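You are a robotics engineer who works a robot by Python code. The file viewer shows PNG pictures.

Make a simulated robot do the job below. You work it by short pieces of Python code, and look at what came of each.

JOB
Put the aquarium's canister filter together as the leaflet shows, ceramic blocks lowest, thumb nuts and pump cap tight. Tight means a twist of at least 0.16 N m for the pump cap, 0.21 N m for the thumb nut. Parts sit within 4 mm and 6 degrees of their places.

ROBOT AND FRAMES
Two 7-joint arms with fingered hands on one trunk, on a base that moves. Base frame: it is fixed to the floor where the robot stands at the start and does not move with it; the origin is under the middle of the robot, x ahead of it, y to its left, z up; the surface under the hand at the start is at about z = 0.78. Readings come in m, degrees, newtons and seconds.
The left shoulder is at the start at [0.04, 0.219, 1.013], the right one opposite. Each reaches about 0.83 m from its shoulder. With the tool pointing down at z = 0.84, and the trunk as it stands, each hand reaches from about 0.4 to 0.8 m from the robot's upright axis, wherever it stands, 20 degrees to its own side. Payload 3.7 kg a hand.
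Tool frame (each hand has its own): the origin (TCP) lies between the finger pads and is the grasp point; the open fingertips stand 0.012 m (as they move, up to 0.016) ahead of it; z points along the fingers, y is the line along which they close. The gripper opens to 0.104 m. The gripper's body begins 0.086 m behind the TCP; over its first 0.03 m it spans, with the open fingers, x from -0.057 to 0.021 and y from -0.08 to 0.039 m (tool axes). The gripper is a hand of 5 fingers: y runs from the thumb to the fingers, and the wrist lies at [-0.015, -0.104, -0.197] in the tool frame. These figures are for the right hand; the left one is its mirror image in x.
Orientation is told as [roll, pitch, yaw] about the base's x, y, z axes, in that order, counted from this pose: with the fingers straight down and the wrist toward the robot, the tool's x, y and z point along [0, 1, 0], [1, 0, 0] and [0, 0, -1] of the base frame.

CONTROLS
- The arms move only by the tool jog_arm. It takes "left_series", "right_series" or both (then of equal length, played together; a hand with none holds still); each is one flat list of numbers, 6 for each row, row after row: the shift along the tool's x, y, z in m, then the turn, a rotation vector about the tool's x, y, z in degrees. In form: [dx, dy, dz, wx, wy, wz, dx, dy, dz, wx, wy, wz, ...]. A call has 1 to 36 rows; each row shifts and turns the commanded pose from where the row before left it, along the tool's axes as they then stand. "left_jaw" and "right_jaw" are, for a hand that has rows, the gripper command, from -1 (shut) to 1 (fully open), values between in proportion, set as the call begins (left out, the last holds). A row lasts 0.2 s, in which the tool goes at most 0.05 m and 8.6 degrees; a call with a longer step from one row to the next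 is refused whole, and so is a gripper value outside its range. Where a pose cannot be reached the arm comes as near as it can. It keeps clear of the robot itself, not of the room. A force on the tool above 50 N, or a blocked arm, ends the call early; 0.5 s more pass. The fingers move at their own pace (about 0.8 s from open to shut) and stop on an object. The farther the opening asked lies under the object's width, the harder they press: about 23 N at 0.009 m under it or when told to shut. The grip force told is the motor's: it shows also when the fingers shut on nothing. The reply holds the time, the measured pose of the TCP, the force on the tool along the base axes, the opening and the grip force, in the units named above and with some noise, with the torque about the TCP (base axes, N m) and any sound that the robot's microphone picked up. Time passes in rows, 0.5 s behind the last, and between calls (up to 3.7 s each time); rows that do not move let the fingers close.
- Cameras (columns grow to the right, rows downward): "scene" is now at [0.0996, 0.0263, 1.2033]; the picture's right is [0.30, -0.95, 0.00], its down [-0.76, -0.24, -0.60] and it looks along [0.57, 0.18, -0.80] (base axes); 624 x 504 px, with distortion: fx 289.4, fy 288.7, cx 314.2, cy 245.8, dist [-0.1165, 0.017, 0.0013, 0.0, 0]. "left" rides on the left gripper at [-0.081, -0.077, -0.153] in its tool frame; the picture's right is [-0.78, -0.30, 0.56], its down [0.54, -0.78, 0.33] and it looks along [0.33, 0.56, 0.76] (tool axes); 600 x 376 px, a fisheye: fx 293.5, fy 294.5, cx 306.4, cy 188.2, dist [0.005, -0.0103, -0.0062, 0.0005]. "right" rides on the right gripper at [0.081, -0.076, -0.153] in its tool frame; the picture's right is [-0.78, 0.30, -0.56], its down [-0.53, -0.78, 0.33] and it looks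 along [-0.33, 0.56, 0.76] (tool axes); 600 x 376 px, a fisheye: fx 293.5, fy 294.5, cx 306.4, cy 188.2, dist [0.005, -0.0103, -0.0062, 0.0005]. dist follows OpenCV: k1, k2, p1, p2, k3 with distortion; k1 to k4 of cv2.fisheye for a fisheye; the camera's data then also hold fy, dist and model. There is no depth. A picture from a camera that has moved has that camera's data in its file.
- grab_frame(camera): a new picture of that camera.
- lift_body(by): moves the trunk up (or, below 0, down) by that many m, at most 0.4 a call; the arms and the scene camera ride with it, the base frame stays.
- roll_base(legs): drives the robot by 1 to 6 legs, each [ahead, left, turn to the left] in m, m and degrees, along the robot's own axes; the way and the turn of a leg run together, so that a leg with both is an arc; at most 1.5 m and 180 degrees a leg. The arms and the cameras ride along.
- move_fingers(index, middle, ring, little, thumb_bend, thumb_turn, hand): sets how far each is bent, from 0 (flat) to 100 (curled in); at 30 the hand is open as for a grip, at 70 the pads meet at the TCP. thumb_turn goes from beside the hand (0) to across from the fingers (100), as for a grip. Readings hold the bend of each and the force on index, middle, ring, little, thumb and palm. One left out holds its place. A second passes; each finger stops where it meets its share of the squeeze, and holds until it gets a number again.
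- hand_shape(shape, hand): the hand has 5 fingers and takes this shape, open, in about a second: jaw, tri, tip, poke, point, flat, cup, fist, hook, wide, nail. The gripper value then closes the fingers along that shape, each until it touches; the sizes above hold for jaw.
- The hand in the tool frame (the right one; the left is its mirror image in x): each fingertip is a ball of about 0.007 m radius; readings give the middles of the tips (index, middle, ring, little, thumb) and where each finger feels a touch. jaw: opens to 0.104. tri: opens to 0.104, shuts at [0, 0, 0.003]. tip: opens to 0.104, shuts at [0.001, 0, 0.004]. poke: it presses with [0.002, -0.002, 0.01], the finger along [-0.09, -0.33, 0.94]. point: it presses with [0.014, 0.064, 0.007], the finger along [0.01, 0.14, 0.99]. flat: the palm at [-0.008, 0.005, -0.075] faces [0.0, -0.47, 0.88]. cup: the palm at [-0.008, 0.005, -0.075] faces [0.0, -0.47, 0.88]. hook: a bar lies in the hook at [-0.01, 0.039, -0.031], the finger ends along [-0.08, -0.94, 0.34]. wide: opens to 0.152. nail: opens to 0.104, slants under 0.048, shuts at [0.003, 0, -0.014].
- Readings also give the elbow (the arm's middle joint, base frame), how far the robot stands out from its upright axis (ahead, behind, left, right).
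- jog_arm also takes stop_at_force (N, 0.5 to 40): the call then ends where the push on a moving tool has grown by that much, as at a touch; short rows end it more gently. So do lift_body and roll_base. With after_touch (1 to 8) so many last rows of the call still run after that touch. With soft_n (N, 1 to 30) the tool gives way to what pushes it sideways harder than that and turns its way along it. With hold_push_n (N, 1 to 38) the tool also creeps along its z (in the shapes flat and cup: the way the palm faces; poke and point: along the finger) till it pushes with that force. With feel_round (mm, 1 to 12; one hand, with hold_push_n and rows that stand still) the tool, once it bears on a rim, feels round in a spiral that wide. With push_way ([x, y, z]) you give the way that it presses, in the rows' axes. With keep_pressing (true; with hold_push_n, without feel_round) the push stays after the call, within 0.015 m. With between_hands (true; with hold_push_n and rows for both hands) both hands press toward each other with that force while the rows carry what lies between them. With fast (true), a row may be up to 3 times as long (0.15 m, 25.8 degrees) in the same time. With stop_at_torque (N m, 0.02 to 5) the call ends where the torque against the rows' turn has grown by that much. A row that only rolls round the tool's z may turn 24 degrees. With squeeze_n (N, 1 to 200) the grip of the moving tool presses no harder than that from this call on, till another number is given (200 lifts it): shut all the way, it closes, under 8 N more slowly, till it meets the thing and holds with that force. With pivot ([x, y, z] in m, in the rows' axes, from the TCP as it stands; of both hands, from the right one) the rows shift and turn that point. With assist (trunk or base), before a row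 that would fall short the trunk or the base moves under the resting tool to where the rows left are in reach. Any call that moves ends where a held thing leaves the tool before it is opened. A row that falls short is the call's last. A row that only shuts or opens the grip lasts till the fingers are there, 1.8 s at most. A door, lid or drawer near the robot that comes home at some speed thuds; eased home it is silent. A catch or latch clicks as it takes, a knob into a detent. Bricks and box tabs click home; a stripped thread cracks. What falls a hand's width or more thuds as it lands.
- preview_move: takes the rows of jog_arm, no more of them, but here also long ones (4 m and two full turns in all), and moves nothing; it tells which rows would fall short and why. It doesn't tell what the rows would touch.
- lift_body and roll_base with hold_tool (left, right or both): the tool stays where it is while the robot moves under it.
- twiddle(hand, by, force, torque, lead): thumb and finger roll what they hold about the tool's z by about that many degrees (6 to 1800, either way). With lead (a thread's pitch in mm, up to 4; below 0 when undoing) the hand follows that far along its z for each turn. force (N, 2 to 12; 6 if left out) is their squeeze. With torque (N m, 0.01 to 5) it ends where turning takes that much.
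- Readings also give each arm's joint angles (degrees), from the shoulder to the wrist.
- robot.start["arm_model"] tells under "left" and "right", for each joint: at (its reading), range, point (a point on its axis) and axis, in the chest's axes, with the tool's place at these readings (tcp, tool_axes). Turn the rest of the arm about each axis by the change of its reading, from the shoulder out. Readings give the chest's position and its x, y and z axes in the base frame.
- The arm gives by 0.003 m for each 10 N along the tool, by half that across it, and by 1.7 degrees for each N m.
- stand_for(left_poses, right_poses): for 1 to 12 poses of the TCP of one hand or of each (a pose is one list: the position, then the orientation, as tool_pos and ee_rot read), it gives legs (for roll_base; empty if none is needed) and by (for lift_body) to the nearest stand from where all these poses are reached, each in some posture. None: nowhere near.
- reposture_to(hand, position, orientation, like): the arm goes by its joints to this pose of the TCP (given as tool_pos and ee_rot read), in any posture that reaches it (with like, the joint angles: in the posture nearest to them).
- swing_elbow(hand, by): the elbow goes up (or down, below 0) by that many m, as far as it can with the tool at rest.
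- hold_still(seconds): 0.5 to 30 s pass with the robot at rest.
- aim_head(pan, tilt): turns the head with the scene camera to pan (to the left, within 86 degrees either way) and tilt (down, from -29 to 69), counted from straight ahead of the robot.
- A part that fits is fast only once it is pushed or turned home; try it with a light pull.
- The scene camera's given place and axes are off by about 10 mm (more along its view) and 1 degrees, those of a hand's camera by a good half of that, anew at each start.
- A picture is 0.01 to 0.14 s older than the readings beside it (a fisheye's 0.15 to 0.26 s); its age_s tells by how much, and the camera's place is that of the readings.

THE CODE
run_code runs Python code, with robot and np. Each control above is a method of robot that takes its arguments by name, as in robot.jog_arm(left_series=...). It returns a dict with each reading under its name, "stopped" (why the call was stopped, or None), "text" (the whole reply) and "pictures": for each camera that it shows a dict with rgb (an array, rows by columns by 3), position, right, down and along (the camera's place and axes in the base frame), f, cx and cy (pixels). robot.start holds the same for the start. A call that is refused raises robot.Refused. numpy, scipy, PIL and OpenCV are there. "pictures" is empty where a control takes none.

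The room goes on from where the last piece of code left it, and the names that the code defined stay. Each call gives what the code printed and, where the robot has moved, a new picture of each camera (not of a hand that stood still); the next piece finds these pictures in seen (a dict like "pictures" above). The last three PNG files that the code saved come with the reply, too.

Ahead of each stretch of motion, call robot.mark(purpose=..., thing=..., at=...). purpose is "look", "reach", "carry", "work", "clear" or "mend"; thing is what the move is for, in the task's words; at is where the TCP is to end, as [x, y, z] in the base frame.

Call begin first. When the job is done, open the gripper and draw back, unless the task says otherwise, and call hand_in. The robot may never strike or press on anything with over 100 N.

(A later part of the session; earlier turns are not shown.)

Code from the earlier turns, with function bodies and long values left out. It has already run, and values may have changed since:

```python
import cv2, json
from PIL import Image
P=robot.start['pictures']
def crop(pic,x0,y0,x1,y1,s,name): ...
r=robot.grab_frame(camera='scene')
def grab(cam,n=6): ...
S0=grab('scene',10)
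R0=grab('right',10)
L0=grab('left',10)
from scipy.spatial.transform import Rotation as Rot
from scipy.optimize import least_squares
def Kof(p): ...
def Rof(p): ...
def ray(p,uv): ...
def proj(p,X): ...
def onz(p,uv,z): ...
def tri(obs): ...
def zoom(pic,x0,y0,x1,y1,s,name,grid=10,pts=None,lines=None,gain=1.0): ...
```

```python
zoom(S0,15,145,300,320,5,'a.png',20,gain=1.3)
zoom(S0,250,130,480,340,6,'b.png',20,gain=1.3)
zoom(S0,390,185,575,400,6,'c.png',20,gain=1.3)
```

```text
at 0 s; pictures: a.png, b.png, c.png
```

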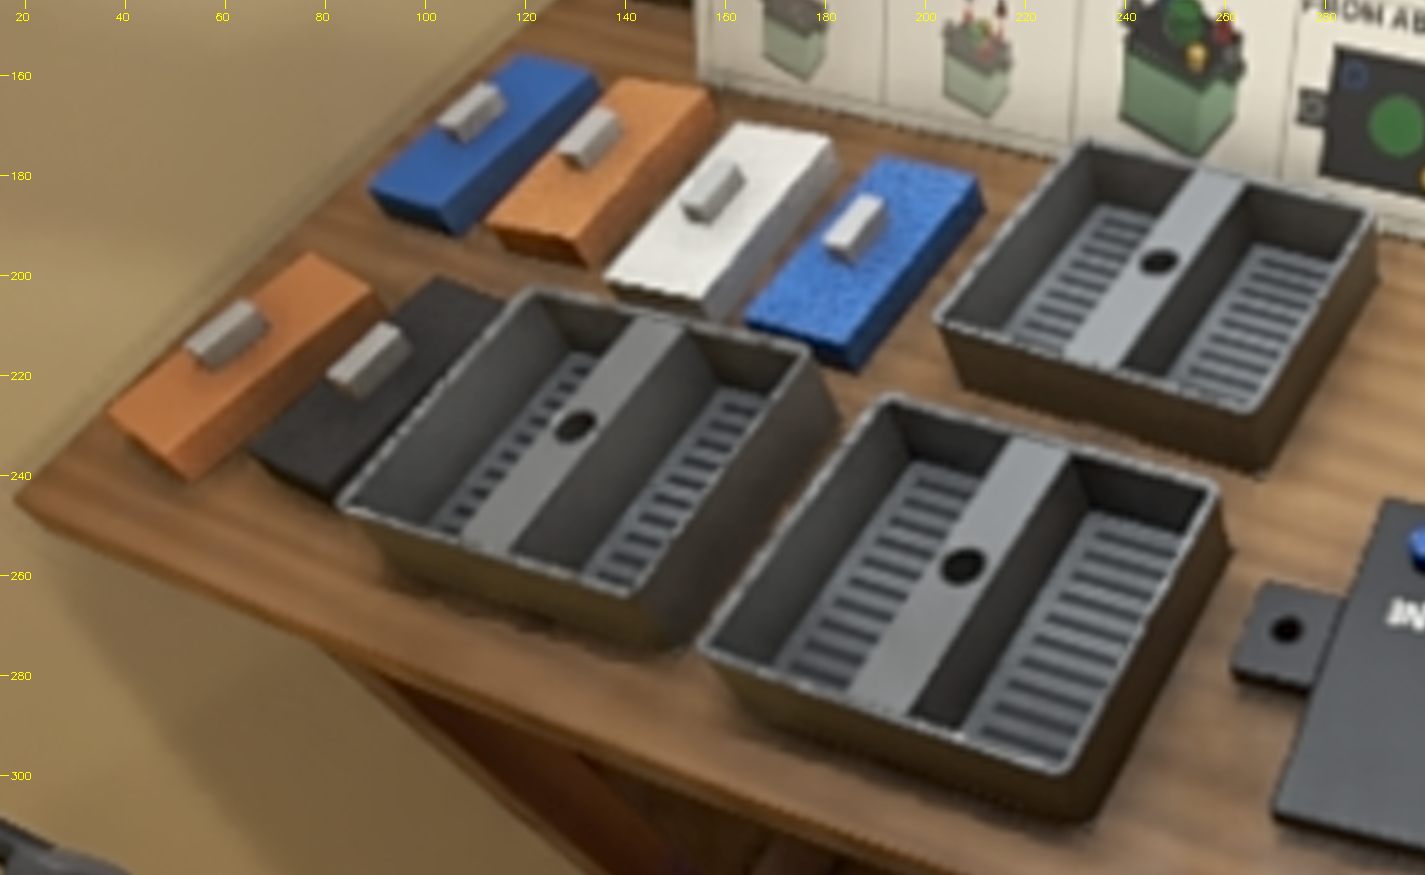

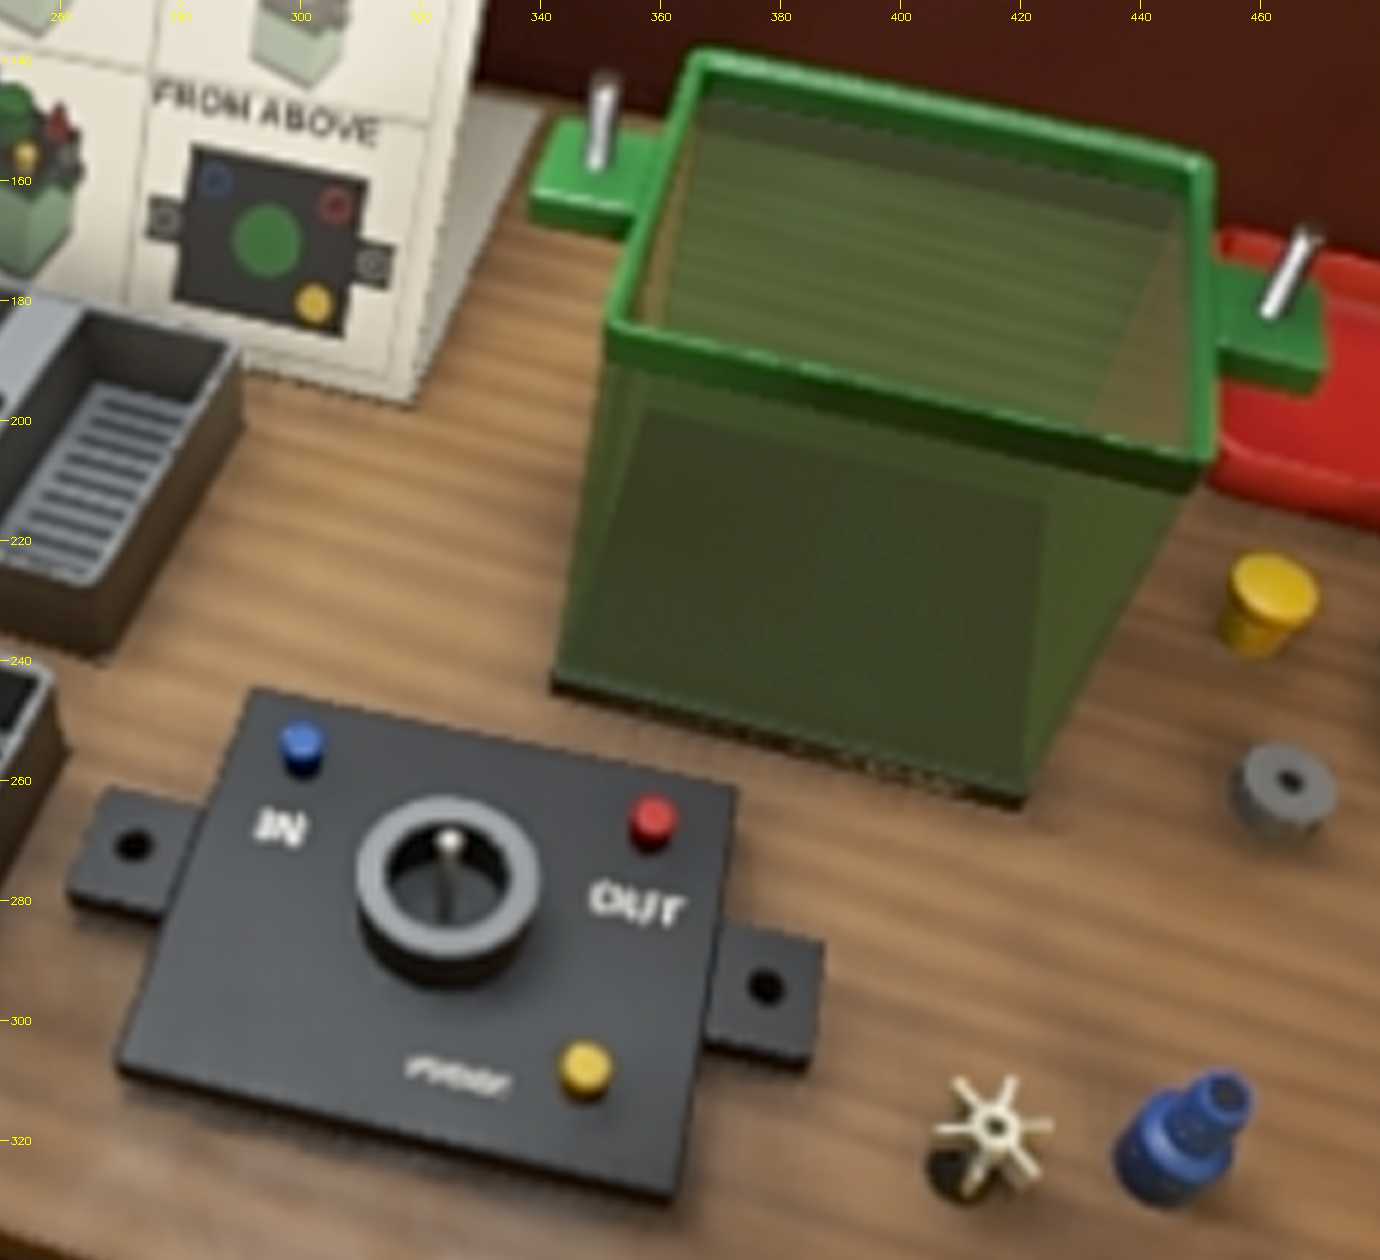

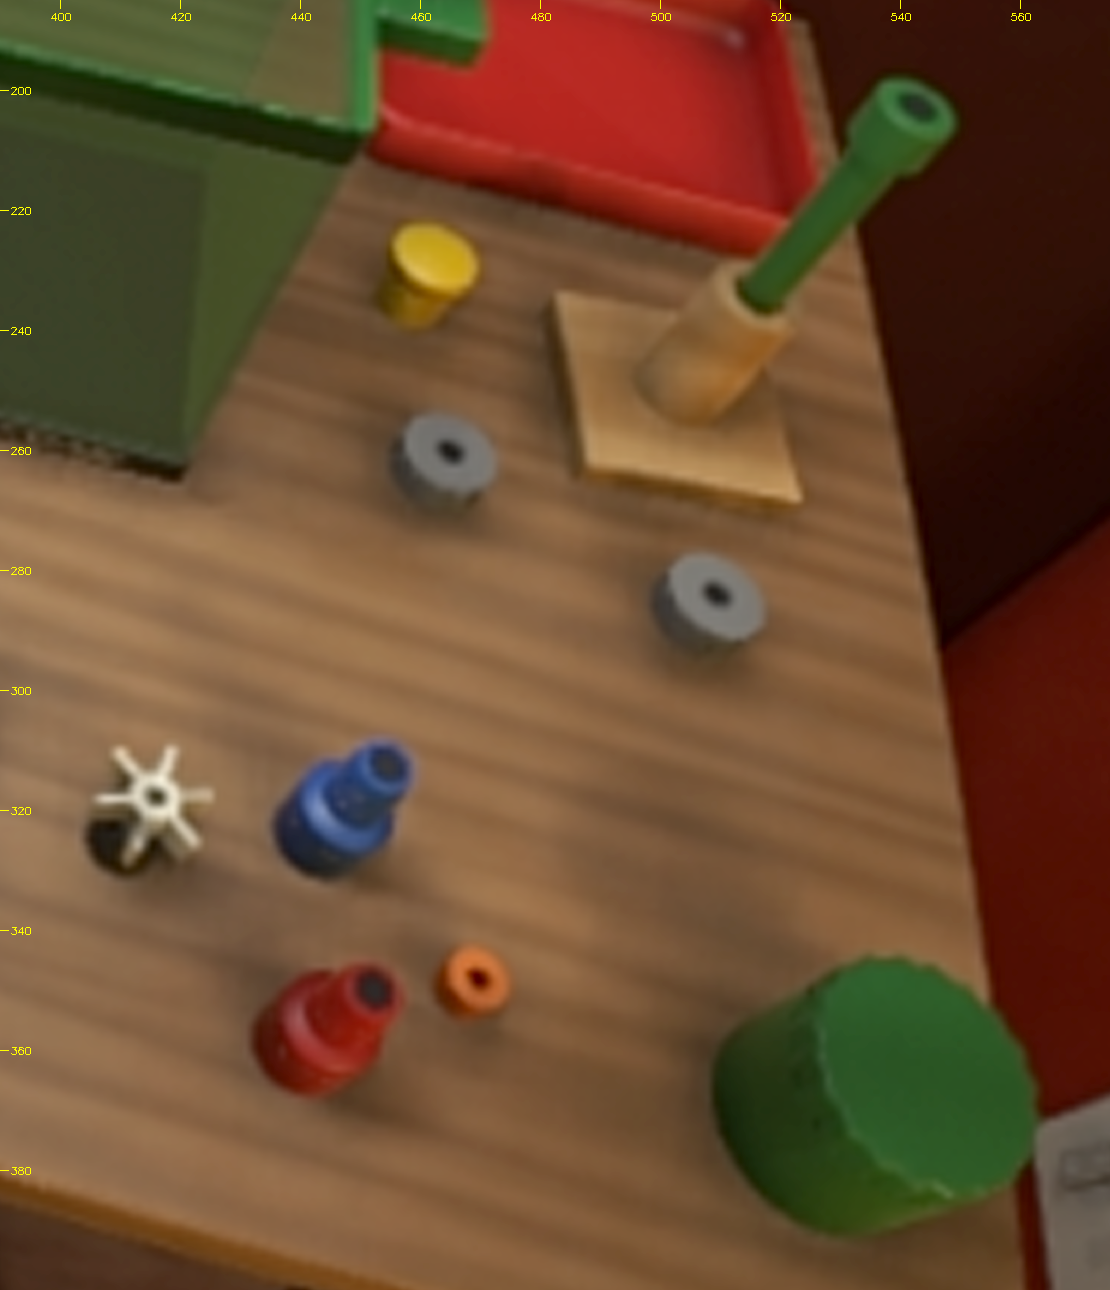

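```python
sA=lambda x,y:(15+x/5,145+y/5); sB=lambda x,y:(250+x/6,130+y/6); sC=lambda x,y:(390+x/6,185+y/6)
rA=lambda x,y:(x/4,100+y/4); lB=lambda x,y:(250+x/4,130+y/4); lC=lambda x,y:(440+x/6,y/6)
OB={
'Ah':dict(S0=sA(1158,262),R0=rA(282,298),L0=lB(622,264)),
'Afl':dict(S0=sA(1083,141),R0=rA(263,101),L0=lB(440,243)),
'Afr':dict(S0=sA(1376,205),R0=rA(492,285),L0=lB(693,84)),
'Anr':dict(S0=sA(1252,413),R0=rA(326,529),L0=lB(825,296)),
'Anl':dict(S0=sA(934,319),R0=rA(91,311),L0=lB(541,460)),
'Bh':dict(S0=sA(962,566),R0=rA(81,634),L0=lB(795,582)),
'Bfl':dict(S0=sA(885,394),R0=rA(42,402),L0=lB(587,540)),
'Bfr':dict(S0=sA(1221,483),R0=rA(285,612),L0=lB(875,366)),
'Bnr':dict(S0=sA(1062,774),R0=rA(160,879),L0=lB(1016,628)),
'Bnl':dict(S0=sA(698,652),L0=lB(703,797)),
'Ch':dict(S0=sA(575,426),L0=lB(412,753)),
'Cfr':dict(S0=sA(811,346),L0=lB(497,563)),
'Cnr':dict(S0=sA(630,597),L0=lB(611,811)),
'Cnl':dict(S0=sA(337,505),L0=lB(331,930)),
'earL':dict(S0=sB(134,846),R0=rA(332,752),L0=lB(995,397)),
'earR':dict(S0=sB(766,987),R0=rA(752,957),L0=lB(1292,130)),
'pegB':dict(S0=sB(302,741),R0=rA(456,709),L0=lB(1014,254)),
'pegR':dict(S0=sB(654,817),R0=rA(699,830),L0=lB(1184,105)),
'pegY':dict(S0=sB(587,1066),R0=rA(619,1015),L0=lB(1294,260)),
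'shaft':dict(S0=sB(450,839),R0=rA(542,873),L0=lB(1171,229)),
'ring':dict(S0=sB(448,877),R0=rA(541,868),L0=lB(1164,245)),
'Hfl':dict(S0=sB(253,688),R0=rA(433,624),L0=lB(938,256)),
'Hfr':dict(S0=sB(737,788),R0=rA(769,795),L0=lB(1177,48)),
'Hnr':dict(S0=sB(673,1193),R0=rA(668,1086),L0=lB(1357,273)),
'Hnl':dict(S0=sB(118,1064),R0=rA(313,921),L0=lB(1115,503)),
'Kfl':dict(S0=sB(698,56),R0=rA(903,286),L0=lC(112,321)),
'Kfr':dict(S0=sB(1207,162),R0=rA(1241,503),L0=lC(456,84)),
'Knr':dict(S0=sB(1208,455),R0=rA(1128,820),L0=lC(785,337)),
'Knl':dict(S0=sB(615,322),R0=rA(724,612),L0=lC(434,617)),
'stLt':dict(S0=sB(606,80),R0=rA(786,375),L0=lC(197,418)),
'stLb':dict(S0=sB(597,165),R0=rA(768,410),L0=lC(213,493)),
'stRt':dict(S0=sB(1309,235),R0=rA(1273,670),L0=lC(652,96)),
'stRb':dict(S0=sB(1269,313),R0=rA(1233,680),L0=lC(654,175)),
'Kbnl':dict(S0=sB(551,692),R0=rA(657,664),L0=lC(423,915)),
'leaf':dict(S0=sB(412,404),R0=rA(625,342)),
'imp':dict(S0=sB(995,1128),R0=rA(877,1087)),
'nut1':dict(S0=sB(1291,781),L0=lC(815,469)),
'yel':dict(S0=sB(1274,588),L0=lC(657,330)),
'hB1':dict(S0=sA(853,220),R0=rA(63,143),L0=lB(374,450)),
}
VIEWS={'S0':(S0,'scene'),'R0':(R0,'right'),'L0':(L0,'left')}
def adj(p,e):
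    # e: shift (cam axes, m) and turn (cam axes, rad)
    R=Rof(p); U,_,Vt=np.linalg.svd(R); R=U@Vt
    q=dict(p); R2=R@Rot.from_rotvec(e[3:6]).as_matrix()
    q['position']=np.array(p['position'])+R@e[:3]; q['right'],q['down'],q['along']=R2.T
    return q
CAL={c:np.zeros(6) for c in('scene','right','left')}
def BA(OB,extra=None,verbose=True,sig=0.4):
    names=list(OB); cams=['scene','right','left']
    X0=np.array([tri([(adj(VIEWS[v][0],CAL[VIEWS[v][1]]),uv) for v,uv in OB[n].items()])[0] for n in names])
    sg={'scene':np.r_[.006,.006,.012,[np.radians(.7)]*3],'right':np.r_[.004,.004,.007,[np.radians(.4)]*3],'left':np.r_[.004,.004,.007,[np.radians(.4)]*3]}
    byv={}
    for i,n in enumerate(names):
        for v,uv in OB[n].items(): byv.setdefault(v,[]).append((i,uv))
    def f(x):
        E={c:x[6*i:6*i+6] for i,c in enumerate(cams)}; X=x[18:].reshape(-1,3); r=[E[c]/sg[c] for c in cams]
        for v,l in byv.items():
            q=adj(VIEWS[v][0],E[VIEWS[v][1]])
            r.append(((proj(q,X[[i for i,_ in l]]).reshape(-1,2)-np.array([uv for _,uv in l]))/sig).ravel())
        if extra: r.append(np.array(extra(dict(zip(names,X)),E)).ravel())
        return np.concatenate(r)
    s=least_squares(f,np.r_[np.concatenate([CAL[c] for c in cams]),X0.ravel()],loss='soft_l1',f_scale=2.5,x_scale=0.01)
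    E={c:s.x[6*i:6*i+6] for i,c in enumerate(cams)}; X=dict(zip(names,s.x[18:].reshape(-1,3)))
    if verbose:
        for c in cams: print(c,E[c][:3]*1000,np.degrees(E[c][3:]))
        for n in names: print(n,X[n],{v:tuple(np.round(proj(adj(VIEWS[v][0],E[VIEWS[v][1]]),X[n])-uv,1).tolist()) for v,uv in OB[n].items()})
    return E,X
def ex(X,E):
    r=[]
    for grp in (['Ah','Bh','Ch'],['Afl','Afr','Anr','Anl','Bfl','Bfr','Bnr','Bnl','Cfr','Cnr','Cnl'],['earL','earR','Hfl','Hfr','Hnr','Hnl'],['Kfl','Kfr','Knr','Knl'],['stLt','stRt'],['stLb','stRb'],['Kbnl','leaf']):
        z=np.array([X[n][2] for n in grp]); r+=list((z-z.mean())/0.0007)
    return r
E,X=BA(OB,ex)
```

```text
scene [ 9.6391 -0.906  -9.451 ] [ 0.0935  0.4921 -0.7501]
right [-3.2969  3.4944 -4.4818] [ 0.1562 -0.2642 -0.0864]
left [-3.4661 -1.6918  7.2269] [ 0.142  -0.049   0.4305]
Ah [0.4365 0.2486 0.8367] {'S0': (0.1, -0.2), 'R0': (0.2, -0.0), 'L0': (0.0, 0.4)}
Afl [0.4924 0.3114 0.836 ] {'S0': (-0.5, -0.4), 'R0': (-0.2, -0.1), 'L0': (0.6, -0.3)}
Afr [0.4888 0.1826 0.8367] {'S0': (-0.5, 0.6), 'R0': (0.1, 0.1), 'L0': (-0.2, -0.6)}
Anr [0.3789 0.1853 0.8364] {'S0': (0.1, -0.1), 'R0': (-0.2, -0.3), 'L0': (0.4, 0.0)}
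Anl [0.3843 0.3146 0.8364] {'S0': (-0.1, -0.1), 'R0': (-0.1, 0.3), 'L0': (-0.2, -0.2)}
Bh [0.2915 0.2479 0.8368] {'S0': (0.0, -0.2), 'R0': (0.3, -0.0), 'L0': (-0.0, 0.4)}
Bfl [0.346  0.3112 0.8367] {'S0': (-0.1, 0.3), 'R0': (-0.1, -0.1), 'L0': (0.0, -0.2)}
Bfr [0.346  0.1829 0.8368] {'S0': (-0.4, 0.6), 'R0': (-0.0, -0.2), 'L0': (0.1, -0.5)}
Bnr [0.2361 0.1837 0.8364] {'S0': (-0.2, 0.2), 'R0': (-0.6, 0.2), 'L0': (0.0, -0.9)}
Bnl [0.2363 0.3114 0.8365] {'S0': (0.0, -0.0), 'L0': (0.0, 0.1)}
Ch [0.2999 0.4124 0.8366] {'S0': (0.2, -0.2), 'L0': (0.0, 0.3)}
Cfr [0.3559 0.3487 0.8372] {'S0': (0.1, 1.0), 'L0': (-0.4, -0.3)}
Cnr [0.2462 0.3456 0.8366] {'S0': (0.1, -0.1), 'L0': (-0.0, 0.2)}
Cnl [0.2426 0.4752 0.8365] {'S0': (0.1, -0.1), 'L0': (0.0, 0.2)}
earL [0.3135 0.1479 0.8151] {'S0': (-0.0, 0.1), 'R0': (0.2, -0.2), 'L0': (0.0, 0.2)}
earR [ 0.3242 -0.022   0.8153] {'S0': (0.2, 0.0), 'R0': (0.3, -0.2), 'L0': (-0.2, 0.6)}
pegB [0.3524 0.1135 0.8276] {'S0': (0.0, -0.2), 'R0': (0.2, -0.0), 'L0': (0.1, 0.3)}
pegR [0.3585 0.017  0.8271] {'S0': (0.1, -0.2), 'R0': (0.2, 0.0), 'L0': (-0.0, 0.4)}
pegY [0.2828 0.0171 0.828 ] {'S0': (0.0, -0.1), 'R0': (0.1, -0.1), 'L0': (0.1, 0.2)}
shaft [0.3184 0.0629 0.8537] {'S0': (0.1, -0.0), 'R0': (-0.0, -0.2), 'L0': (0.2, 0.1)}
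ring [0.3187 0.0628 0.8354] {'S0': (-0.0, -0.1), 'R0': (0.1, -0.0), 'L0': (0.1, 0.1)}
Hfl [0.374  0.1366 0.8146] {'S0': (-0.2, -0.1), 'R0': (-0.1, 0.3), 'L0': (-0.1, -0.4)}
Hfr [ 0.3831 -0.003   0.8149] {'S0': (0.1, -0.1), 'R0': (-0.1, 0.2), 'L0': (-0.2, -0.0)}
Hnr [ 0.263  -0.0107  0.8149] {'S0': (0.2, 0.1), 'R0': (-0.4, -0.1), 'L0': (0.1, -0.2)}
Hnl [0.2538 0.1282 0.8148] {'S0': (-0.3, -0.2), 'R0': (0.4, 0.6), 'L0': (-0.4, -0.1)}
Kfl [0.5253 0.0553 0.9452] {'S0': (0.8, 0.3), 'R0': (-0.4, -0.1), 'L0': (-0.3, 0.0)}
Kfr [ 0.5272 -0.0812  0.9447] {'S0': (-0.7, 0.2), 'R0': (0.4, -0.0), 'L0': (0.2, -0.2)}
Knr [ 0.4111 -0.0814  0.9445] {'S0': (-1.1, 0.2), 'R0': (0.5, 0.3), 'L0': (-0.0, -0.5)}
Knl [0.4098 0.0542 0.9447] {'S0': (-0.1, -0.0), 'R0': (0.1, 0.2), 'L0': (-0.2, -0.1)}
stLt [0.4683 0.0721 0.9699] {'S0': (0.2, -0.3), 'R0': (0.1, 0.3), 'L0': (-0.5, 0.3)}
stLb [0.467  0.0713 0.9451] {'S0': (0.2, 0.1), 'R0': (-0.3, -0.2), 'L0': (0.2, -0.2)}
stRt [ 0.4682 -0.0975  0.9698] {'S0': (0.2, -0.3), 'R0': (0.0, -0.2), 'L0': (0.1, 0.6)}
stRb [ 0.468  -0.0979  0.9452] {'S0': (0.4, 0.1), 'R0': (-0.8, -0.2), 'L0': (0.2, -0.6)}
Kbnl [0.4084 0.0554 0.8029] {'S0': (0.2, -0.1), 'R0': (0.1, 0.1), 'L0': (-0.2, 0.3)}
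leaf [0.5128 0.1308 0.8026] {'S0': (-0.0, -0.2), 'R0': (0.0, 0.1)}
imp [ 0.2959 -0.0805  0.8286] {'S0': (0.2, -0.0), 'R0': (-0.2, -0.0)}
nut1 [ 0.4347 -0.1567  0.8157] {'S0': (0.0, -0.0), 'L0': (-0.0, 0.0)}
yel [ 0.5026 -0.1491  0.8227] {'S0': (0.1, -0.1), 'L0': (-0.0, 0.1)}
hB1 [0.4265 0.3801 0.8309] {'S0': (-0.1, -0.1), 'R0': (0.2, -0.2), 'L0': (0.3, 0.3)}
at 0 s; pictures: none, as the robot has not moved
```

```python
for cam in ('left','right','scene'):
    ps=[robot.grab_frame(camera=cam)['pictures'][cam] for i in range(5)]
    print(cam,np.array([np.r_[p['position'],p['along']] for p in ps]))
CAL=E
S0c,R0c,L0c=adj(S0,E['scene']),adj(R0,E['right']),adj(L0,E['left'])
print('floor fr',tri([(S0c,sB(1043,500)),(R0c,rA(1066,570)),(L0c,lC(480,405))]))
print('floor fl',tri([(S0c,sB(650,405)),(R0c,rA(833,433))]))
print('blue fl',tri([(S0c,sA(883,156)),(R0c,rA(116,43)),(L0c,lB(309,383))]))
print('blue fr',tri([(S0c,sA(975,174)),(R0c,rA(177,98)),(L0c,lB(396,334))]))
print('blue nr',tri([(S0c,sA(848,343)),(R0c,rA(31,289)),(L0c,lB(479,533))]))
print('blue nl',tri([(S0c,sA(744,318)),(L0c,lB(387,581))]))
for nm,uv in dict(B2=sA(468,106),O1=sA(588,131),W=sA(711,185),B1=sA(853,220),O2=sA(222,326),K=sA(366,353)).items(): print(nm,onz(S0c,uv,0.831))
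print('table corners',onz(S0c,sA(15,497),0.802),onz(S0c,sC(805,25),0.802),onz(S0c,(562,428),0.802),onz(S0c,sA(555,0),0.802))
print('leaflet',tri([(S0c,(347.2,39)),(R0c,(258.5,24.5)),(L0c,(350,-3))]),onz(S0c,sA(697,80),0.802))
for nm,uv,z in [('nut2',sC(717,594),.8157),('bush',sC(477,978),.812),('red base',sC(312,1040),.802),('blue base',sC(328,825),.802),('cap base',sC(825,1105),.802),('tube base',sC(690,380),.806)]: print(nm,onz(S0c,uv,z))
import inspect
print([a for a in dir(robot) if not a.startswith('_')])
```

```text
left [[ 0.2354  0.2083  1.2799  0.5537  0.3354 -0.7622]
 [ 0.2354  0.2083  1.2799  0.5537  0.3354 -0.7622]
 [ 0.2354  0.2083  1.2799  0.5537  0.3354 -0.7622]
 [ 0.2354  0.2083  1.2799  0.5537  0.3354 -0.7622]
 [ 0.2354  0.2083  1.2799  0.5537  0.3354 -0.7622]]
right [[ 0.3487  0.0807  1.2637  0.5554 -0.3346 -0.7614]
 [ 0.3487  0.0807  1.2637  0.5554 -0.3346 -0.7614]
 [ 0.3487  0.0807  1.2637  0.5554 -0.3346 -0.7614]
 [ 0.3487  0.0807  1.2637  0.5554 -0.3346 -0.7614]
 [ 0.3487  0.0807  1.2637  0.5554 -0.3346 -0.7614]]
scene [[ 0.0996  0.0263  1.2033  0.572   0.1767 -0.801 ]
 [ 0.0996  0.0263  1.2033  0.572   0.1767 -0.801 ]
 [ 0.0996  0.0263  1.2033  0.572   0.1767 -0.801 ]
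 [ 0.0996  0.0263  1.2033  0.572   0.1767 -0.801 ]
 [ 0.0996  0.0263  1.2033  0.572   0.1767 -0.801 ]]
floor fr (array([ 0.5256, -0.0783,  0.8141]), [array([ 0.3, -0.1]), array([-0.2,  0.6]), array([-0.5, -0.1])])
floor fl (array([0.5185, 0.0455, 0.8238]), [array([ 3.5, -0.4]), array([-4.1, -0.9])])
blue fl (array([0.4764, 0.402 , 0.8189]), [array([ 0.2, -0.3]), array([ 0.2, -0.3]), array([0.3, 0.7])])
blue fr (array([0.474 , 0.3533, 0.8222]), [array([ 0.5, -0. ]), array([-0.3,  0.3]), array([-0.4,  0.1])])
blue nr (array([0.3758, 0.3552, 0.8186]), [array([-0.8,  0.1]), array([0.3, 0. ]), array([ 0.2, -0.5])])
blue nl (array([0.3763, 0.4029, 0.8174]), [array([-0.,  0.]), array([ 0., -0.])])
B2 [0.4408 0.6    0.831 ]
O1 [0.4415 0.5291 0.831 ]
W [0.4272 0.4507 0.831 ]
B1 [0.4262 0.3796 0.831 ]
O2 [0.2983 0.6041 0.831 ]
K [0.3058 0.528  0.831 ]
table corners [0.212  0.6644 0.802 ] [ 0.7002 -0.3074  0.802 ] [ 0.2057 -0.3055  0.802 ] [0.5522 0.6638 0.802 ]
leaflet (array([0.6574, 0.131 , 1.0517]), [array([-0.5,  1.1]), array([-1.2,  1.6]), array([-1.5, -2.3])]) [0.5149 0.5403 0.802 ]
nut2 [ 0.4089 -0.233   0.8157]
bush [ 0.2805 -0.1663  0.812 ]
red base [ 0.2584 -0.1311  0.802 ]
blue base [ 0.3152 -0.1314  0.802 ]
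cap base [ 0.2761 -0.2598  0.802 ]
tube base [ 0.4957 -0.2378  0.806 ]
['Refused', 'start']
at 0 s; pictures: none, as the robot has not moved
```

```python
AM=robot.start['arm_model']
R00=np.array([[0,1,0],[1,0,0],[0,0,-1.]]).T
def rpy2R(rpy): return Rot.from_euler('xyz',rpy,degrees=True).as_matrix()@R00
def R2rpy(R): return Rot.from_matrix(R@R00.T).as_euler('xyz',degrees=True)
def fk(h,q,chest=(0,0,1.013),full=False):
    m=AM[h]; R=np.eye(3); t=np.zeros(3); pts=[]
    for i in range(7):
        a=np.array(m['axis'][i]); a=a/np.linalg.norm(a); p=np.array(m['point'][i])
        pts.append(R@p+t+chest)
        Ri=Rot.from_rotvec(a*np.radians(q[i]-m['at'][i])).as_matrix()
        t=t+R@(p-Ri@p); R=R@Ri
    P=R@np.array(m['tcp'])+t+chest; Rt=R@np.array(m['tool_axes']).T
    return (P,Rt,np.array(pts)) if full else (P,Rt)
def ik(h,P,R,q0,chest=(0,0,1.013),w=0.002,wm=0.0):
    rg=np.array(AM[h]['range']); mid=rg.mean(1); half=(rg[:,1]-rg[:,0])/2
    def f(q):
        p,r=fk(h,q,chest)
        return np.r_[(p-P)*100,Rot.from_matrix(r@R.T).as_rotvec()*20,w*(q-q0)/10,wm*((q-mid)/half)**3]
    s=least_squares(f,np.clip(q0,rg[:,0]+.1,rg[:,1]-.1),bounds=(rg[:,0],rg[:,1]),max_nfev=60)
    return s.x,np.linalg.norm(s.fun[:6]),np.min(np.minimum(s.x-rg[:,0],rg[:,1]-s.x))
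qL=np.array(robot.start['left_joint angles']); qR=np.array(robot.start['right_joint angles'])
import time; t0=time.time()
LP=[('O2',[.298,.604,.83],-90),('B2',[.44,.6,.83],-90),('B1',[.426,.38,.83],-90),('bB',[.29,.22,.835],-90),('bBup',[.29,.25,.95],-90),('bA',[.436,.22,.835],-90),('bC',[.30,.41,.835],-90),('Kup',[.468,-.013,1.02],-90),('Kdn',[.468,-.013,.84],-90)]
for dz in (0,0.1,0.2):
    print('dz',dz)
    for n,P,yaw in LP:
        q,e,m=ik('left',np.array(P),rpy2R([0,0,yaw]),qL,(0,0,1.013+dz),wm=0.05)
        print(n,q.round(0),round(e,3),round(m),fk('left',q,(0,0,1.013+dz),True)[2][3])
print(time.time()-t0)
```

```text
dz 0
O2 [ -27.   99.   14.   54.  135. -104. -121.] 0.0 11 [0.0811 0.5304 1.053 ]
B2 [  90.   53.  -64.    8.   92. -115. -129.] 1.99 0 [0.2453 0.46   1.0236]
B1 [-49. 114.  35.  84. 146. -74. -93.] 0.0 17 [0.1556 0.5029 1.0932]
bB [-27. 104.  24. 132. 128. -54. -55.] 0.0 12 [0.0949 0.5228 1.0839]
bBup [-14. 102.  35. 123. 140. -76. -51.] 0.0 21 [0.0742 0.5253 1.0863]
bA [-55. 125.  46.  99. 144. -56. -72.] 0.0 11 [0.2082 0.4683 1.1132]
bC [-22.  77.  37. 105. 119. -99. -75.] 0.0 16 [0.0324 0.5298 0.9543]
Kup [-66. 147.  90.  91. 129. -62. -31.] 3.946 0 [0.2926 0.3736 1.1271]
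Kdn [-66. 147.  62. 102. 133. -34. -43.] 4.239 0 [0.2954 0.3755 1.1178]
dz 0.1
O2 [  28.   81.  -32.   51.  116. -103. -123.] 0.0 12 [0.0843 0.529  1.0676]
B2 [  75.   52.  -46.    8.   83. -106. -133.] 2.321 6 [0.2439 0.458  1.0735]
B1 [ 40.  64. -35.  81. 106. -90. -82.] 0.0 25 [0.1483 0.4979 1.0103]
bB [ 16.  73. -26. 129.  99. -68. -50.] 0.0 15 [0.0849 0.5183 1.0209]
bBup [-15.  98.  18. 129. 128. -65. -57.] 0.0 15 [0.0708 0.5312 1.1564]
bA [-66. 129.  39.  98. 148. -43. -84.] 0.0 0 [0.2379 0.4557 1.1856]
bC [-24.  73.  23. 103. 111. -88. -85.] 0.0 27 [0.0216 0.5236 1.0294]
Kup [-66. 147.  75.  97. 131. -48. -37.] 3.258 0 [0.2945 0.3741 1.222 ]
Kdn [-66. 147.  47. 108. 139. -17. -55.] 7.653 0 [0.2956 0.378  1.2134]
dz 0.2
O2 [  29.   69.  -33.   37.  108.  -99. -133.] 0.0 16 [0.1148 0.5093 1.1121]
B2 [  62.   49.  -37.    8.   82.  -95. -138.] 3.678 6 [0.2378 0.4503 1.1259]
B1 [ 32.  57. -34.  72. 100. -84. -92.] 0.001 31 [0.1503 0.4771 1.0672]
bB [  7.  65. -31. 120.  88. -62. -59.] 0.0 24 [0.0737 0.5006 1.0729]
bBup [  7.  78. -15. 128. 106. -68. -56.] 0.0 16 [0.0677 0.5273 1.1474]
bA [ 30.  42. -32.  89.  84. -81. -68.] 0.001 34 [0.1755 0.4243 1.0141]
bC [-15.  72.  -2.  95. 110. -75. -95.] 0.0 40 [0.0337 0.5201 1.1161]
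Kup [-66. 147.  59. 104. 133. -31. -45.] 4.723 0 [0.2955 0.3759 1.3169]
Kdn [-66. 147.  36. 112. 164.  -7. -85.] 13.276 0 [0.2953 0.3804 1.3104]
2.1300272941589355
at 0 s; pictures: none, as the robot has not moved
```

```python
def bestik(h,P,R,chest,n=8,seed=0,seeds=None):
    rs=np.random.RandomState(seed); rg=np.array(AM[h]['range']); out=[]
    S=list(seeds or [])+[rg[:,0]+(rg[:,1]-rg[:,0])*(0.15+0.7*rs.rand(7)) for i in range(n)]
    for q0 in S:
        q,e,m=ik(h,np.array(P),R,np.array(q0,float),chest,w=0.0005,wm=0.05)
        if e<0.05: out.append((m,q))
    out.sort(key=lambda a:-a[0]); return out
for dz in (0,0.1,0.2):
  print('dz',dz)
  for n,P,yaw in [('Kup',[.468,-.013,1.02],-90),('Kdn',[.468,-.013,.84],-90),('B2',[.44,.6,.83],90),('bA',[.436,.22,.835],90)]:
    o=bestik('left',P,rpy2R([0,0,yaw]),(0,0,1.013+dz),6,seeds=[[40,64,-35,81,106,-90,-82]])
    print(n,yaw,[(round(m),q.round(0).tolist(),fk('left',q,(0,0,1.013+dz),True)[2][3].round(2).tolist()) for m,q in o[:3]])
lp=[[.298,.604,.83,0,0,-90],[.44,.6,.83,0,0,-90],[.29,.22,.835,0,0,-90],[.436,.22,.835,0,0,-90],[.468,-.013,1.02,0,0,-90],[.468,-.013,.84,0,0,-90]]
rp=[[.4957,-.238,.93,0,0,0],[.4957,-.238,1.09,0,0,0],[.468,-.013,1.09,0,0,0],[.3187,.063,.83,0,0,0],[.276,-.26,.84,0,0,0],[.258,-.131,.83,0,0,0],[.468,-.013,1.0,0,0,0]]
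print(robot.stand_for(left_poses=lp)['text'])
print(robot.stand_for(right_poses=rp)['text'])
print(robot.stand_for(left_poses=lp,right_poses=rp)['text'])
```

```text
dz 0
Kup -90 [(32, [103.0, 20.0, -70.0, 77.0, 114.0, -83.0, -27.0], [0.34, 0.31, 1.09]), (32, [102.0, 20.0, -70.0, 77.0, 114.0, -83.0, -27.0], [0.34, 0.31, 1.09]), (30, [121.0, 22.0, -100.0, 77.0, -40.0, 68.0, 142.0], [0.3, 0.32, 1.17])]
Kdn -90 [(45, [81.0, 25.0, -72.0, 90.0, 99.0, -70.0, -29.0], [0.33, 0.33, 0.97]), (40, [76.0, 24.0, -66.0, 90.0, 94.0, -75.0, -28.0], [0.33, 0.33, 0.95]), (26, [98.0, 27.0, -97.0, 90.0, -63.0, 55.0, 146.0], [0.33, 0.34, 1.05])]
B2 90 [(29, [-37.0, 118.0, 15.0, 86.0, 78.0, -75.0, 106.0], [0.15, 0.49, 1.13]), (28, [63.0, 5.0, 53.0, 86.0, -66.0, -87.0, 16.0], [0.33, 0.26, 0.88]), (28, [-38.0, 117.0, 19.0, 86.0, -104.0, 77.0, -75.0], [0.15, 0.5, 1.12])]
bA 90 [(15, [120.0, 28.0, -125.0, 107.0, -83.0, 100.0, -22.0], [0.29, 0.35, 1.15]), (14, [118.0, 29.0, -123.0, 107.0, 96.0, -101.0, 158.0], [0.3, 0.36, 1.14]), (13, [118.0, 30.0, -122.0, 107.0, 95.0, -102.0, 158.0], [0.3, 0.36, 1.14])]
dz 0.1
Kup -90 [(40, [91.0, 24.0, -72.0, 86.0, 106.0, -75.0, -27.0], [0.34, 0.33, 1.12]), (37, [89.0, 23.0, -68.0, 86.0, 104.0, -78.0, -26.0], [0.34, 0.33, 1.11]), (32, [114.0, 24.0, -106.0, 86.0, -45.0, 55.0, 140.0], [0.31, 0.33, 1.23])]
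Kdn -90 [(47, [68.0, 24.0, -72.0, 88.0, 89.0, -66.0, -34.0], [0.32, 0.33, 1.01]), (47, [67.0, 24.0, -70.0, 88.0, 88.0, -67.0, -34.0], [0.32, 0.33, 1.0]), (28, [83.0, 26.0, -94.0, 88.0, -75.0, 51.0, 144.0], [0.33, 0.34, 1.08])]
B2 90 [(29, [48.0, 6.0, 51.0, 83.0, -53.0, -84.0, 27.0], [0.28, 0.27, 0.91]), (28, [68.0, 75.0, -78.0, 83.0, 49.0, -87.0, 103.0], [0.14, 0.52, 1.08]), (22, [39.0, 15.0, 38.0, 83.0, -40.0, -93.0, 36.0], [0.24, 0.31, 0.89])]
bA 90 [(14, [99.0, 31.0, -118.0, 105.0, -99.0, 101.0, -17.0], [0.32, 0.36, 1.15]), (9, [96.0, 32.0, -113.0, 105.0, 79.0, -105.0, 163.0], [0.32, 0.37, 1.14]), (9, [97.0, 32.0, -114.0, 105.0, 79.0, -104.0, 163.0], [0.32, 0.37, 1.14])]
dz 0.2
Kup -90 [(46, [78.0, 25.0, -73.0, 90.0, 97.0, -69.0, -30.0], [0.33, 0.34, 1.16]), (41, [74.0, 24.0, -66.0, 90.0, 93.0, -74.0, -29.0], [0.33, 0.33, 1.14]), (28, [98.0, 26.0, -100.0, 90.0, -62.0, 51.0, 144.0], [0.33, 0.34, 1.25])]
Kdn -90 [(44, [56.0, 21.0, -70.0, 80.0, 82.0, -61.0, -43.0], [0.29, 0.32, 1.05]), (44, [55.0, 21.0, -69.0, 80.0, 82.0, -61.0, -43.0], [0.29, 0.31, 1.05]), (36, [55.0, 21.0, -68.0, 80.0, -99.0, 62.0, 136.0], [0.29, 0.31, 1.04])]
B2 90 [(37, [49.0, 67.0, -67.0, 74.0, 42.0, -78.0, 106.0], [0.15, 0.5, 1.13]), (32, [30.0, 16.0, 35.0, 74.0, -33.0, -83.0, 48.0], [0.2, 0.32, 0.96]), (32, [36.0, 9.0, 47.0, 74.0, -44.0, -76.0, 40.0], [0.23, 0.28, 0.97])]
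bA 90 [(22, [88.0, 27.0, -122.0, 97.0, -107.0, 93.0, -14.0], [0.33, 0.34, 1.19]), (10, [77.0, 31.0, -107.0, 97.0, 64.0, -103.0, 162.0], [0.31, 0.36, 1.15]), (10, [78.0, 31.0, -108.0, 97.0, 64.0, -103.0, 162.0], [0.31, 0.36, 1.15])]
legs: [[0.15, 0.075, 0.0], [0.0, 0.0, 15.0]]
by: 0.2
legs: [[-0.075, 0.0, 0.0]]
by: 0.2
legs: None
by: None
at 0 s; pictures: scene
```

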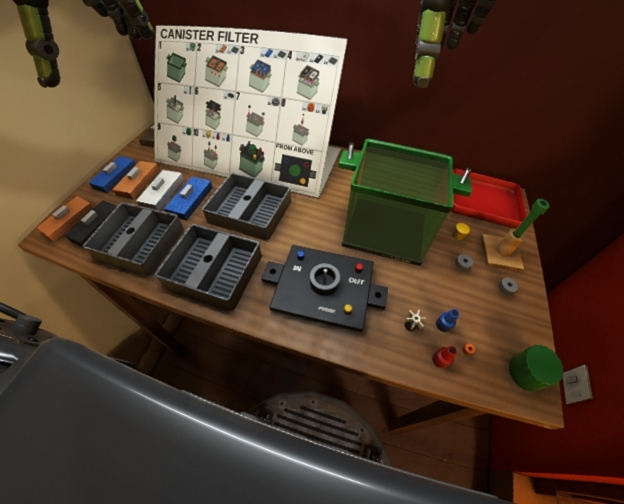

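```python
def rows_between(P0,R0_,P1,R1,n=1):
    rv=Rot.from_matrix(R0_.T@R1).as_rotvec(); out=[]; R=R0_.copy()
    for i in range(n):
        out+=list(R.T@((np.array(P1)-P0)/n))+list(np.degrees(rv/n)); R=R@Rot.from_rotvec(rv/n).as_matrix()
    return out
def prev(h,P0,R0_,poses):
    rows=[]; P=np.array(P0); R=R0_
    for P1,R1 in poses:
        rows+=rows_between(P,R,P1,R1); P=np.array(P1); R=R1
    r=robot.preview_move(**{h+'_series':[float(x) for x in rows]}); return r
PL=np.array(robot.start['left_tool_pos']); RL=rpy2R(robot.start['left_ee_rot'])
PR=np.array(robot.start['right_tool_pos']); RR=rpy2R(robot.start['right_ee_rot'])
Y=lambda y:rpy2R([0,0,y])
r=prev('left',PL,RL,[([.298,.604,.92],Y(-90)),([.298,.604,.83],Y(-90)),([.298,.604,.9],Y(-90)),([.30,.45,.9],Y(-90)),([.30,.45,.83],Y(-90)),([.44,.53,.9],Y(-90)),([.44,.53,.83],Y(-90)),([.29,.25,.9],Y(-90)),([.29,.22,.83],Y(-90)),([.29,.25,1.0],Y(-90)),([.468,-.013,1.02],Y(-90)),([.468,-.013,.84],Y(-90))])
print({k:v for k,v in r.items() if k!='pictures'})
for p in lp: print(p,robot.stand_for(left_poses=[p])['text'].replace('\n',' '))
for p in rp: print(p,robot.stand_for(right_poses=[p])['text'].replace('\n',' '))
```

```text
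{'stopped': None, 'text': 'every row is in reach\nleft fingertips at the last pose, as now bent (base frame): [[0.461, -0.072, 0.839], [0.478, -0.073, 0.838], [0.495, -0.074, 0.842], [0.51, -0.071, 0.861], [0.467, 0.045, 0.84]]', 'every row is in reach': '', 'left fingertips at the last pose, as now bent (base frame)': [[0.461, -0.072, 0.839], [0.478, -0.073, 0.838], [0.495, -0.074, 0.842], [0.51, -0.071, 0.861], [0.467, 0.045, 0.84]]}
[0.298, 0.604, 0.83, 0, 0, -90] legs: [[0.15, 0.075, 0.0]] by: 0.0
[0.44, 0.6, 0.83, 0, 0, -90] legs: [[0.15, 0.075, 0.0]] by: 0.0
[0.29, 0.22, 0.835, 0, 0, -90] legs: [] by: 0.0
[0.436, 0.22, 0.835, 0, 0, -90] legs: [] by: 0.0
[0.468, -0.013, 1.02, 0, 0, -90] legs: [] by: 0.1
[0.468, -0.013, 0.84, 0, 0, -90] legs: [] by: 0.0
[0.4957, -0.238, 0.93, 0, 0, 0] legs: [] by: 0.0
[0.4957, -0.238, 1.09, 0, 0, 0] legs: [] by: 0.0
[0.468, -0.013, 1.09, 0, 0, 0] legs: [] by: 0.0
[0.3187, 0.063, 0.83, 0, 0, 0] legs: [] by: 0.0
[0.276, -0.26, 0.84, 0, 0, 0] legs: [] by: -0.2
[0.258, -0.131, 0.83, 0, 0, 0] legs: [] by: 0.2
[0.468, -0.013, 1.0, 0, 0, 0] legs: [] by: 0.0
at 0 s; pictures: scene
```

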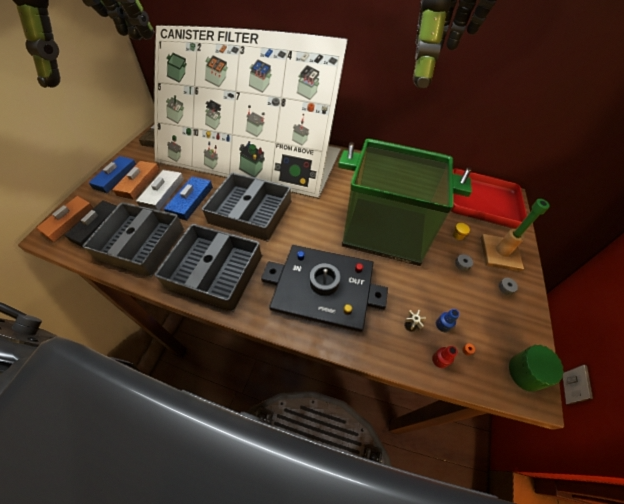

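```python
for rpy in ([0,0,-90],[0,10,-90],[0,-10,-90],[10,0,-90],[-10,0,-90]):
    r=prev('left',PL,RL,[([.44,.6,.92],rpy2R(rpy)),([.44,.6,.83],rpy2R(rpy))]); print(rpy,rpy2R(rpy)@[.015,-.104,-.197],r['text'].split('\nleft fingertips')[0])
zoom(L0,380,250,600,376,5,'a.png',20,gain=2.0)
zoom(S0,0,230,624,504,2,'b.png',40,gain=2.2)
print(onz(L0c,(512,320),0.2),onz(L0c,(460,365),0.0),onz(L0c,(460,365),0.3),onz(L0c,(497,330),0.15))
```

```text
[0, 0, -90] [0.015 0.104 0.197] left hand would fall short: row 1, 2 (row 1: joint 5, 6 at its end (1 is at the shoulder); short by 0.038 m and 8.0 degrees; no clear posture reaches the last pose from here; it does with the base 0.071 m ahead and 0.071 to the left; it does with the tool turned by [30.0, 0.0, 0.0] degrees about the base axes; with assist the robot looks for a place from which the rows are in reach)
[0, 10, -90] [0.015  0.0682 0.2121] left hand would fall short: row 1, 2 (row 1: joint 1, 5, 6 at its end (1 is at the shoulder); short by 0.014 m and 3.0 degrees; another posture of the arm reaches the last pose; with assist the robot looks for a place from which the rows are in reach)
[0, -10, -90] [0.015  0.1366 0.1759] left hand would fall short: row 1, 2 (row 1: joint 5, 6 at its end (1 is at the shoulder); short by 0.056 m and 13.0 degrees; no clear posture reaches the last pose from here; it does with the base 0.071 m ahead and 0.071 to the left; it does with the tool turned by [21.0, -21.0, 4.0] degrees about the base axes; with assist the robot looks for a place from which the rows are in reach)
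[10, 0, -90] [-0.0194  0.104   0.1966] left hand would fall short: row 1, 2 (row 1: joint 1, 5, 6 at its end (1 is at the shoulder); short by 0.014 m and 3.0 degrees; no clear posture reaches the last pose from here; it does with the base 0.1 m ahead and 0.0 to the left; it does with the tool turned by [10.0, -11.0, 2.0] degrees about the base axes; with assist the robot looks for a place from which the rows are in reach)
[-10, 0, -90] [0.049  0.104  0.1914] left hand would fall short: row 1, 2 (row 1: joint 5, 6 at its end (1 is at the shoulder); short by 0.061 m and 14.0 degrees; no clear posture reaches the last pose from here; it does with the base 0.071 m ahead and 0.071 to the left; it does with the tool turned by [21.0, -21.0, -4.0] degrees about the base axes; with assist the robot looks for a place from which the rows are in reach)
[0.1077 0.1671 0.2   ] [ 0.0156  0.425  -0.    ] [0.0687 0.3751 0.3   ] [0.0978 0.2286 0.15  ]
at 0 s; pictures: scene, a.png, b.png
```

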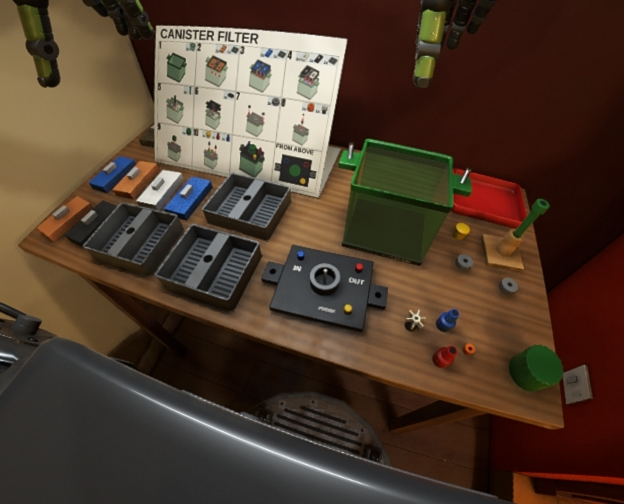

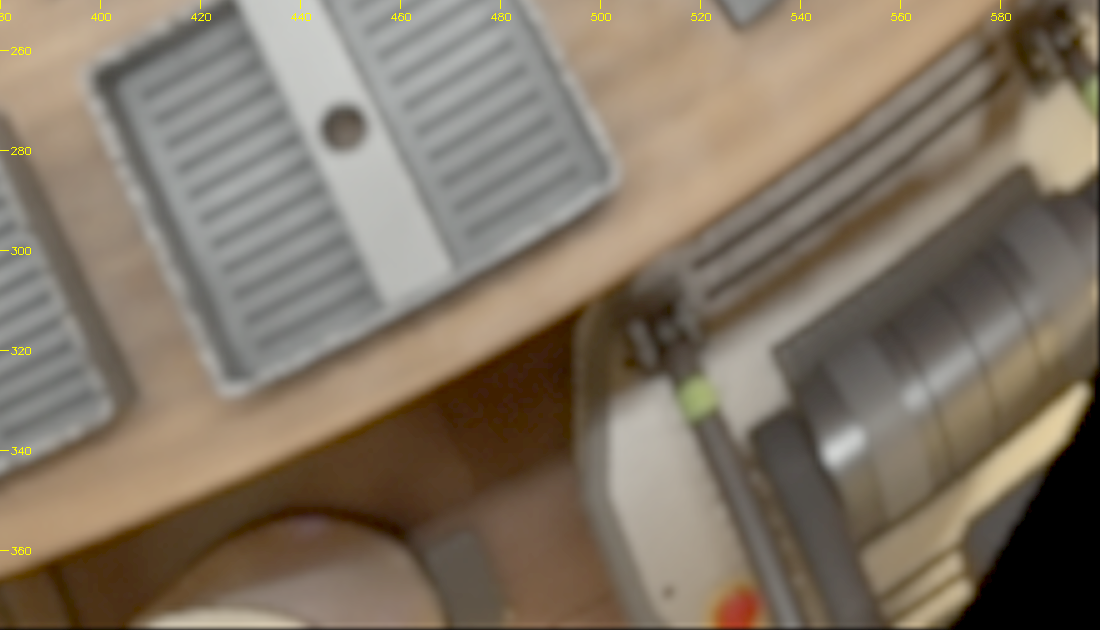

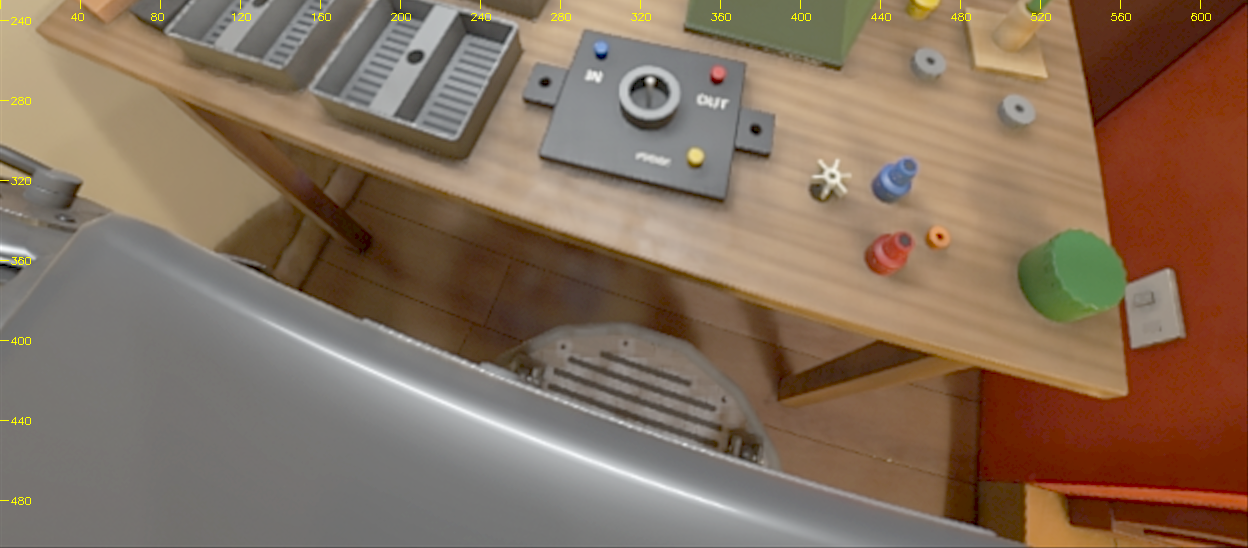

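```python
print('left wall foot',onz(S0c,(182.5,317.5),0),onz(S0c,(152.5,375),0))
print('baseboard top',onz(S0c,(172,315),0.08),onz(S0c,(140,360),0.08))
print('right wall foot',onz(S0c,(490,417),0),onz(S0c,(489,470),0),onz(S0c,(489,495),0))
print('legs',onz(S0c,(182,355),0),onz(S0c,(391,432),0))
# wall corners (vertical lines): direction in plan
for nm,p,uvs in [('S back-right',S0c,[(548,293),(575,270),(600,250)]),('S back-left',S0c,[(125,60),(98,15),(150,103)]),('L back-left',L0c,[(0,113),(60,150),(100,178)])]:
    for uv in uvs:
        v=ray(p,uv); print(nm,p['position'][:2],v[:2]/np.linalg.norm(v[:2]))
print('outlet',[ (onz(S0c,(575,385),z)) for z in (0.3,0.4,0.5)])
zoom(S0,0,0,624,504,2,'a.png',40,gain=2.2)
zoom(L0,0,0,600,376,2,'b.png',40,gain=2.2)
zoom(R0,0,0,600,376,2,'c.png',40,gain=2.2)
```

```text
left wall foot [0.3996 0.7122 0.    ] [0.1364 0.6981 0.    ]
baseboard top [0.3741 0.7158 0.08  ] [0.1643 0.7343 0.08  ]
right wall foot [ 0.3902 -0.6292  0.    ] [ 0.2048 -0.631   0.    ] [ 0.1258 -0.6347  0.    ]
legs [0.2518 0.6241 0.    ] [ 0.2403 -0.2562  0.    ]
S back-right [0.0977 0.0156] [ 0.7033 -0.7109]
S back-right [0.0977 0.0156] [ 0.707  -0.7072]
S back-right [0.0977 0.0156] [ 0.7068 -0.7074]
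S back-left [0.0977 0.0156] [0.6533 0.7571]
S back-left [0.0977 0.0156] [0.6372 0.7707]
S back-left [0.0977 0.0156] [0.6692 0.7431]
L back-left [0.2417 0.2125] [0.6927 0.7212]
L back-left [0.2417 0.2125] [0.6795 0.7336]
L back-left [0.2417 0.2125] [0.6572 0.7537]
outlet [array([ 0.4821, -0.7635,  0.3   ]), array([ 0.4399, -0.678 ,  0.4   ]), array([ 0.3978, -0.5925,  0.5   ])]
at 0 s; pictures: a.png, b.png, c.png
```

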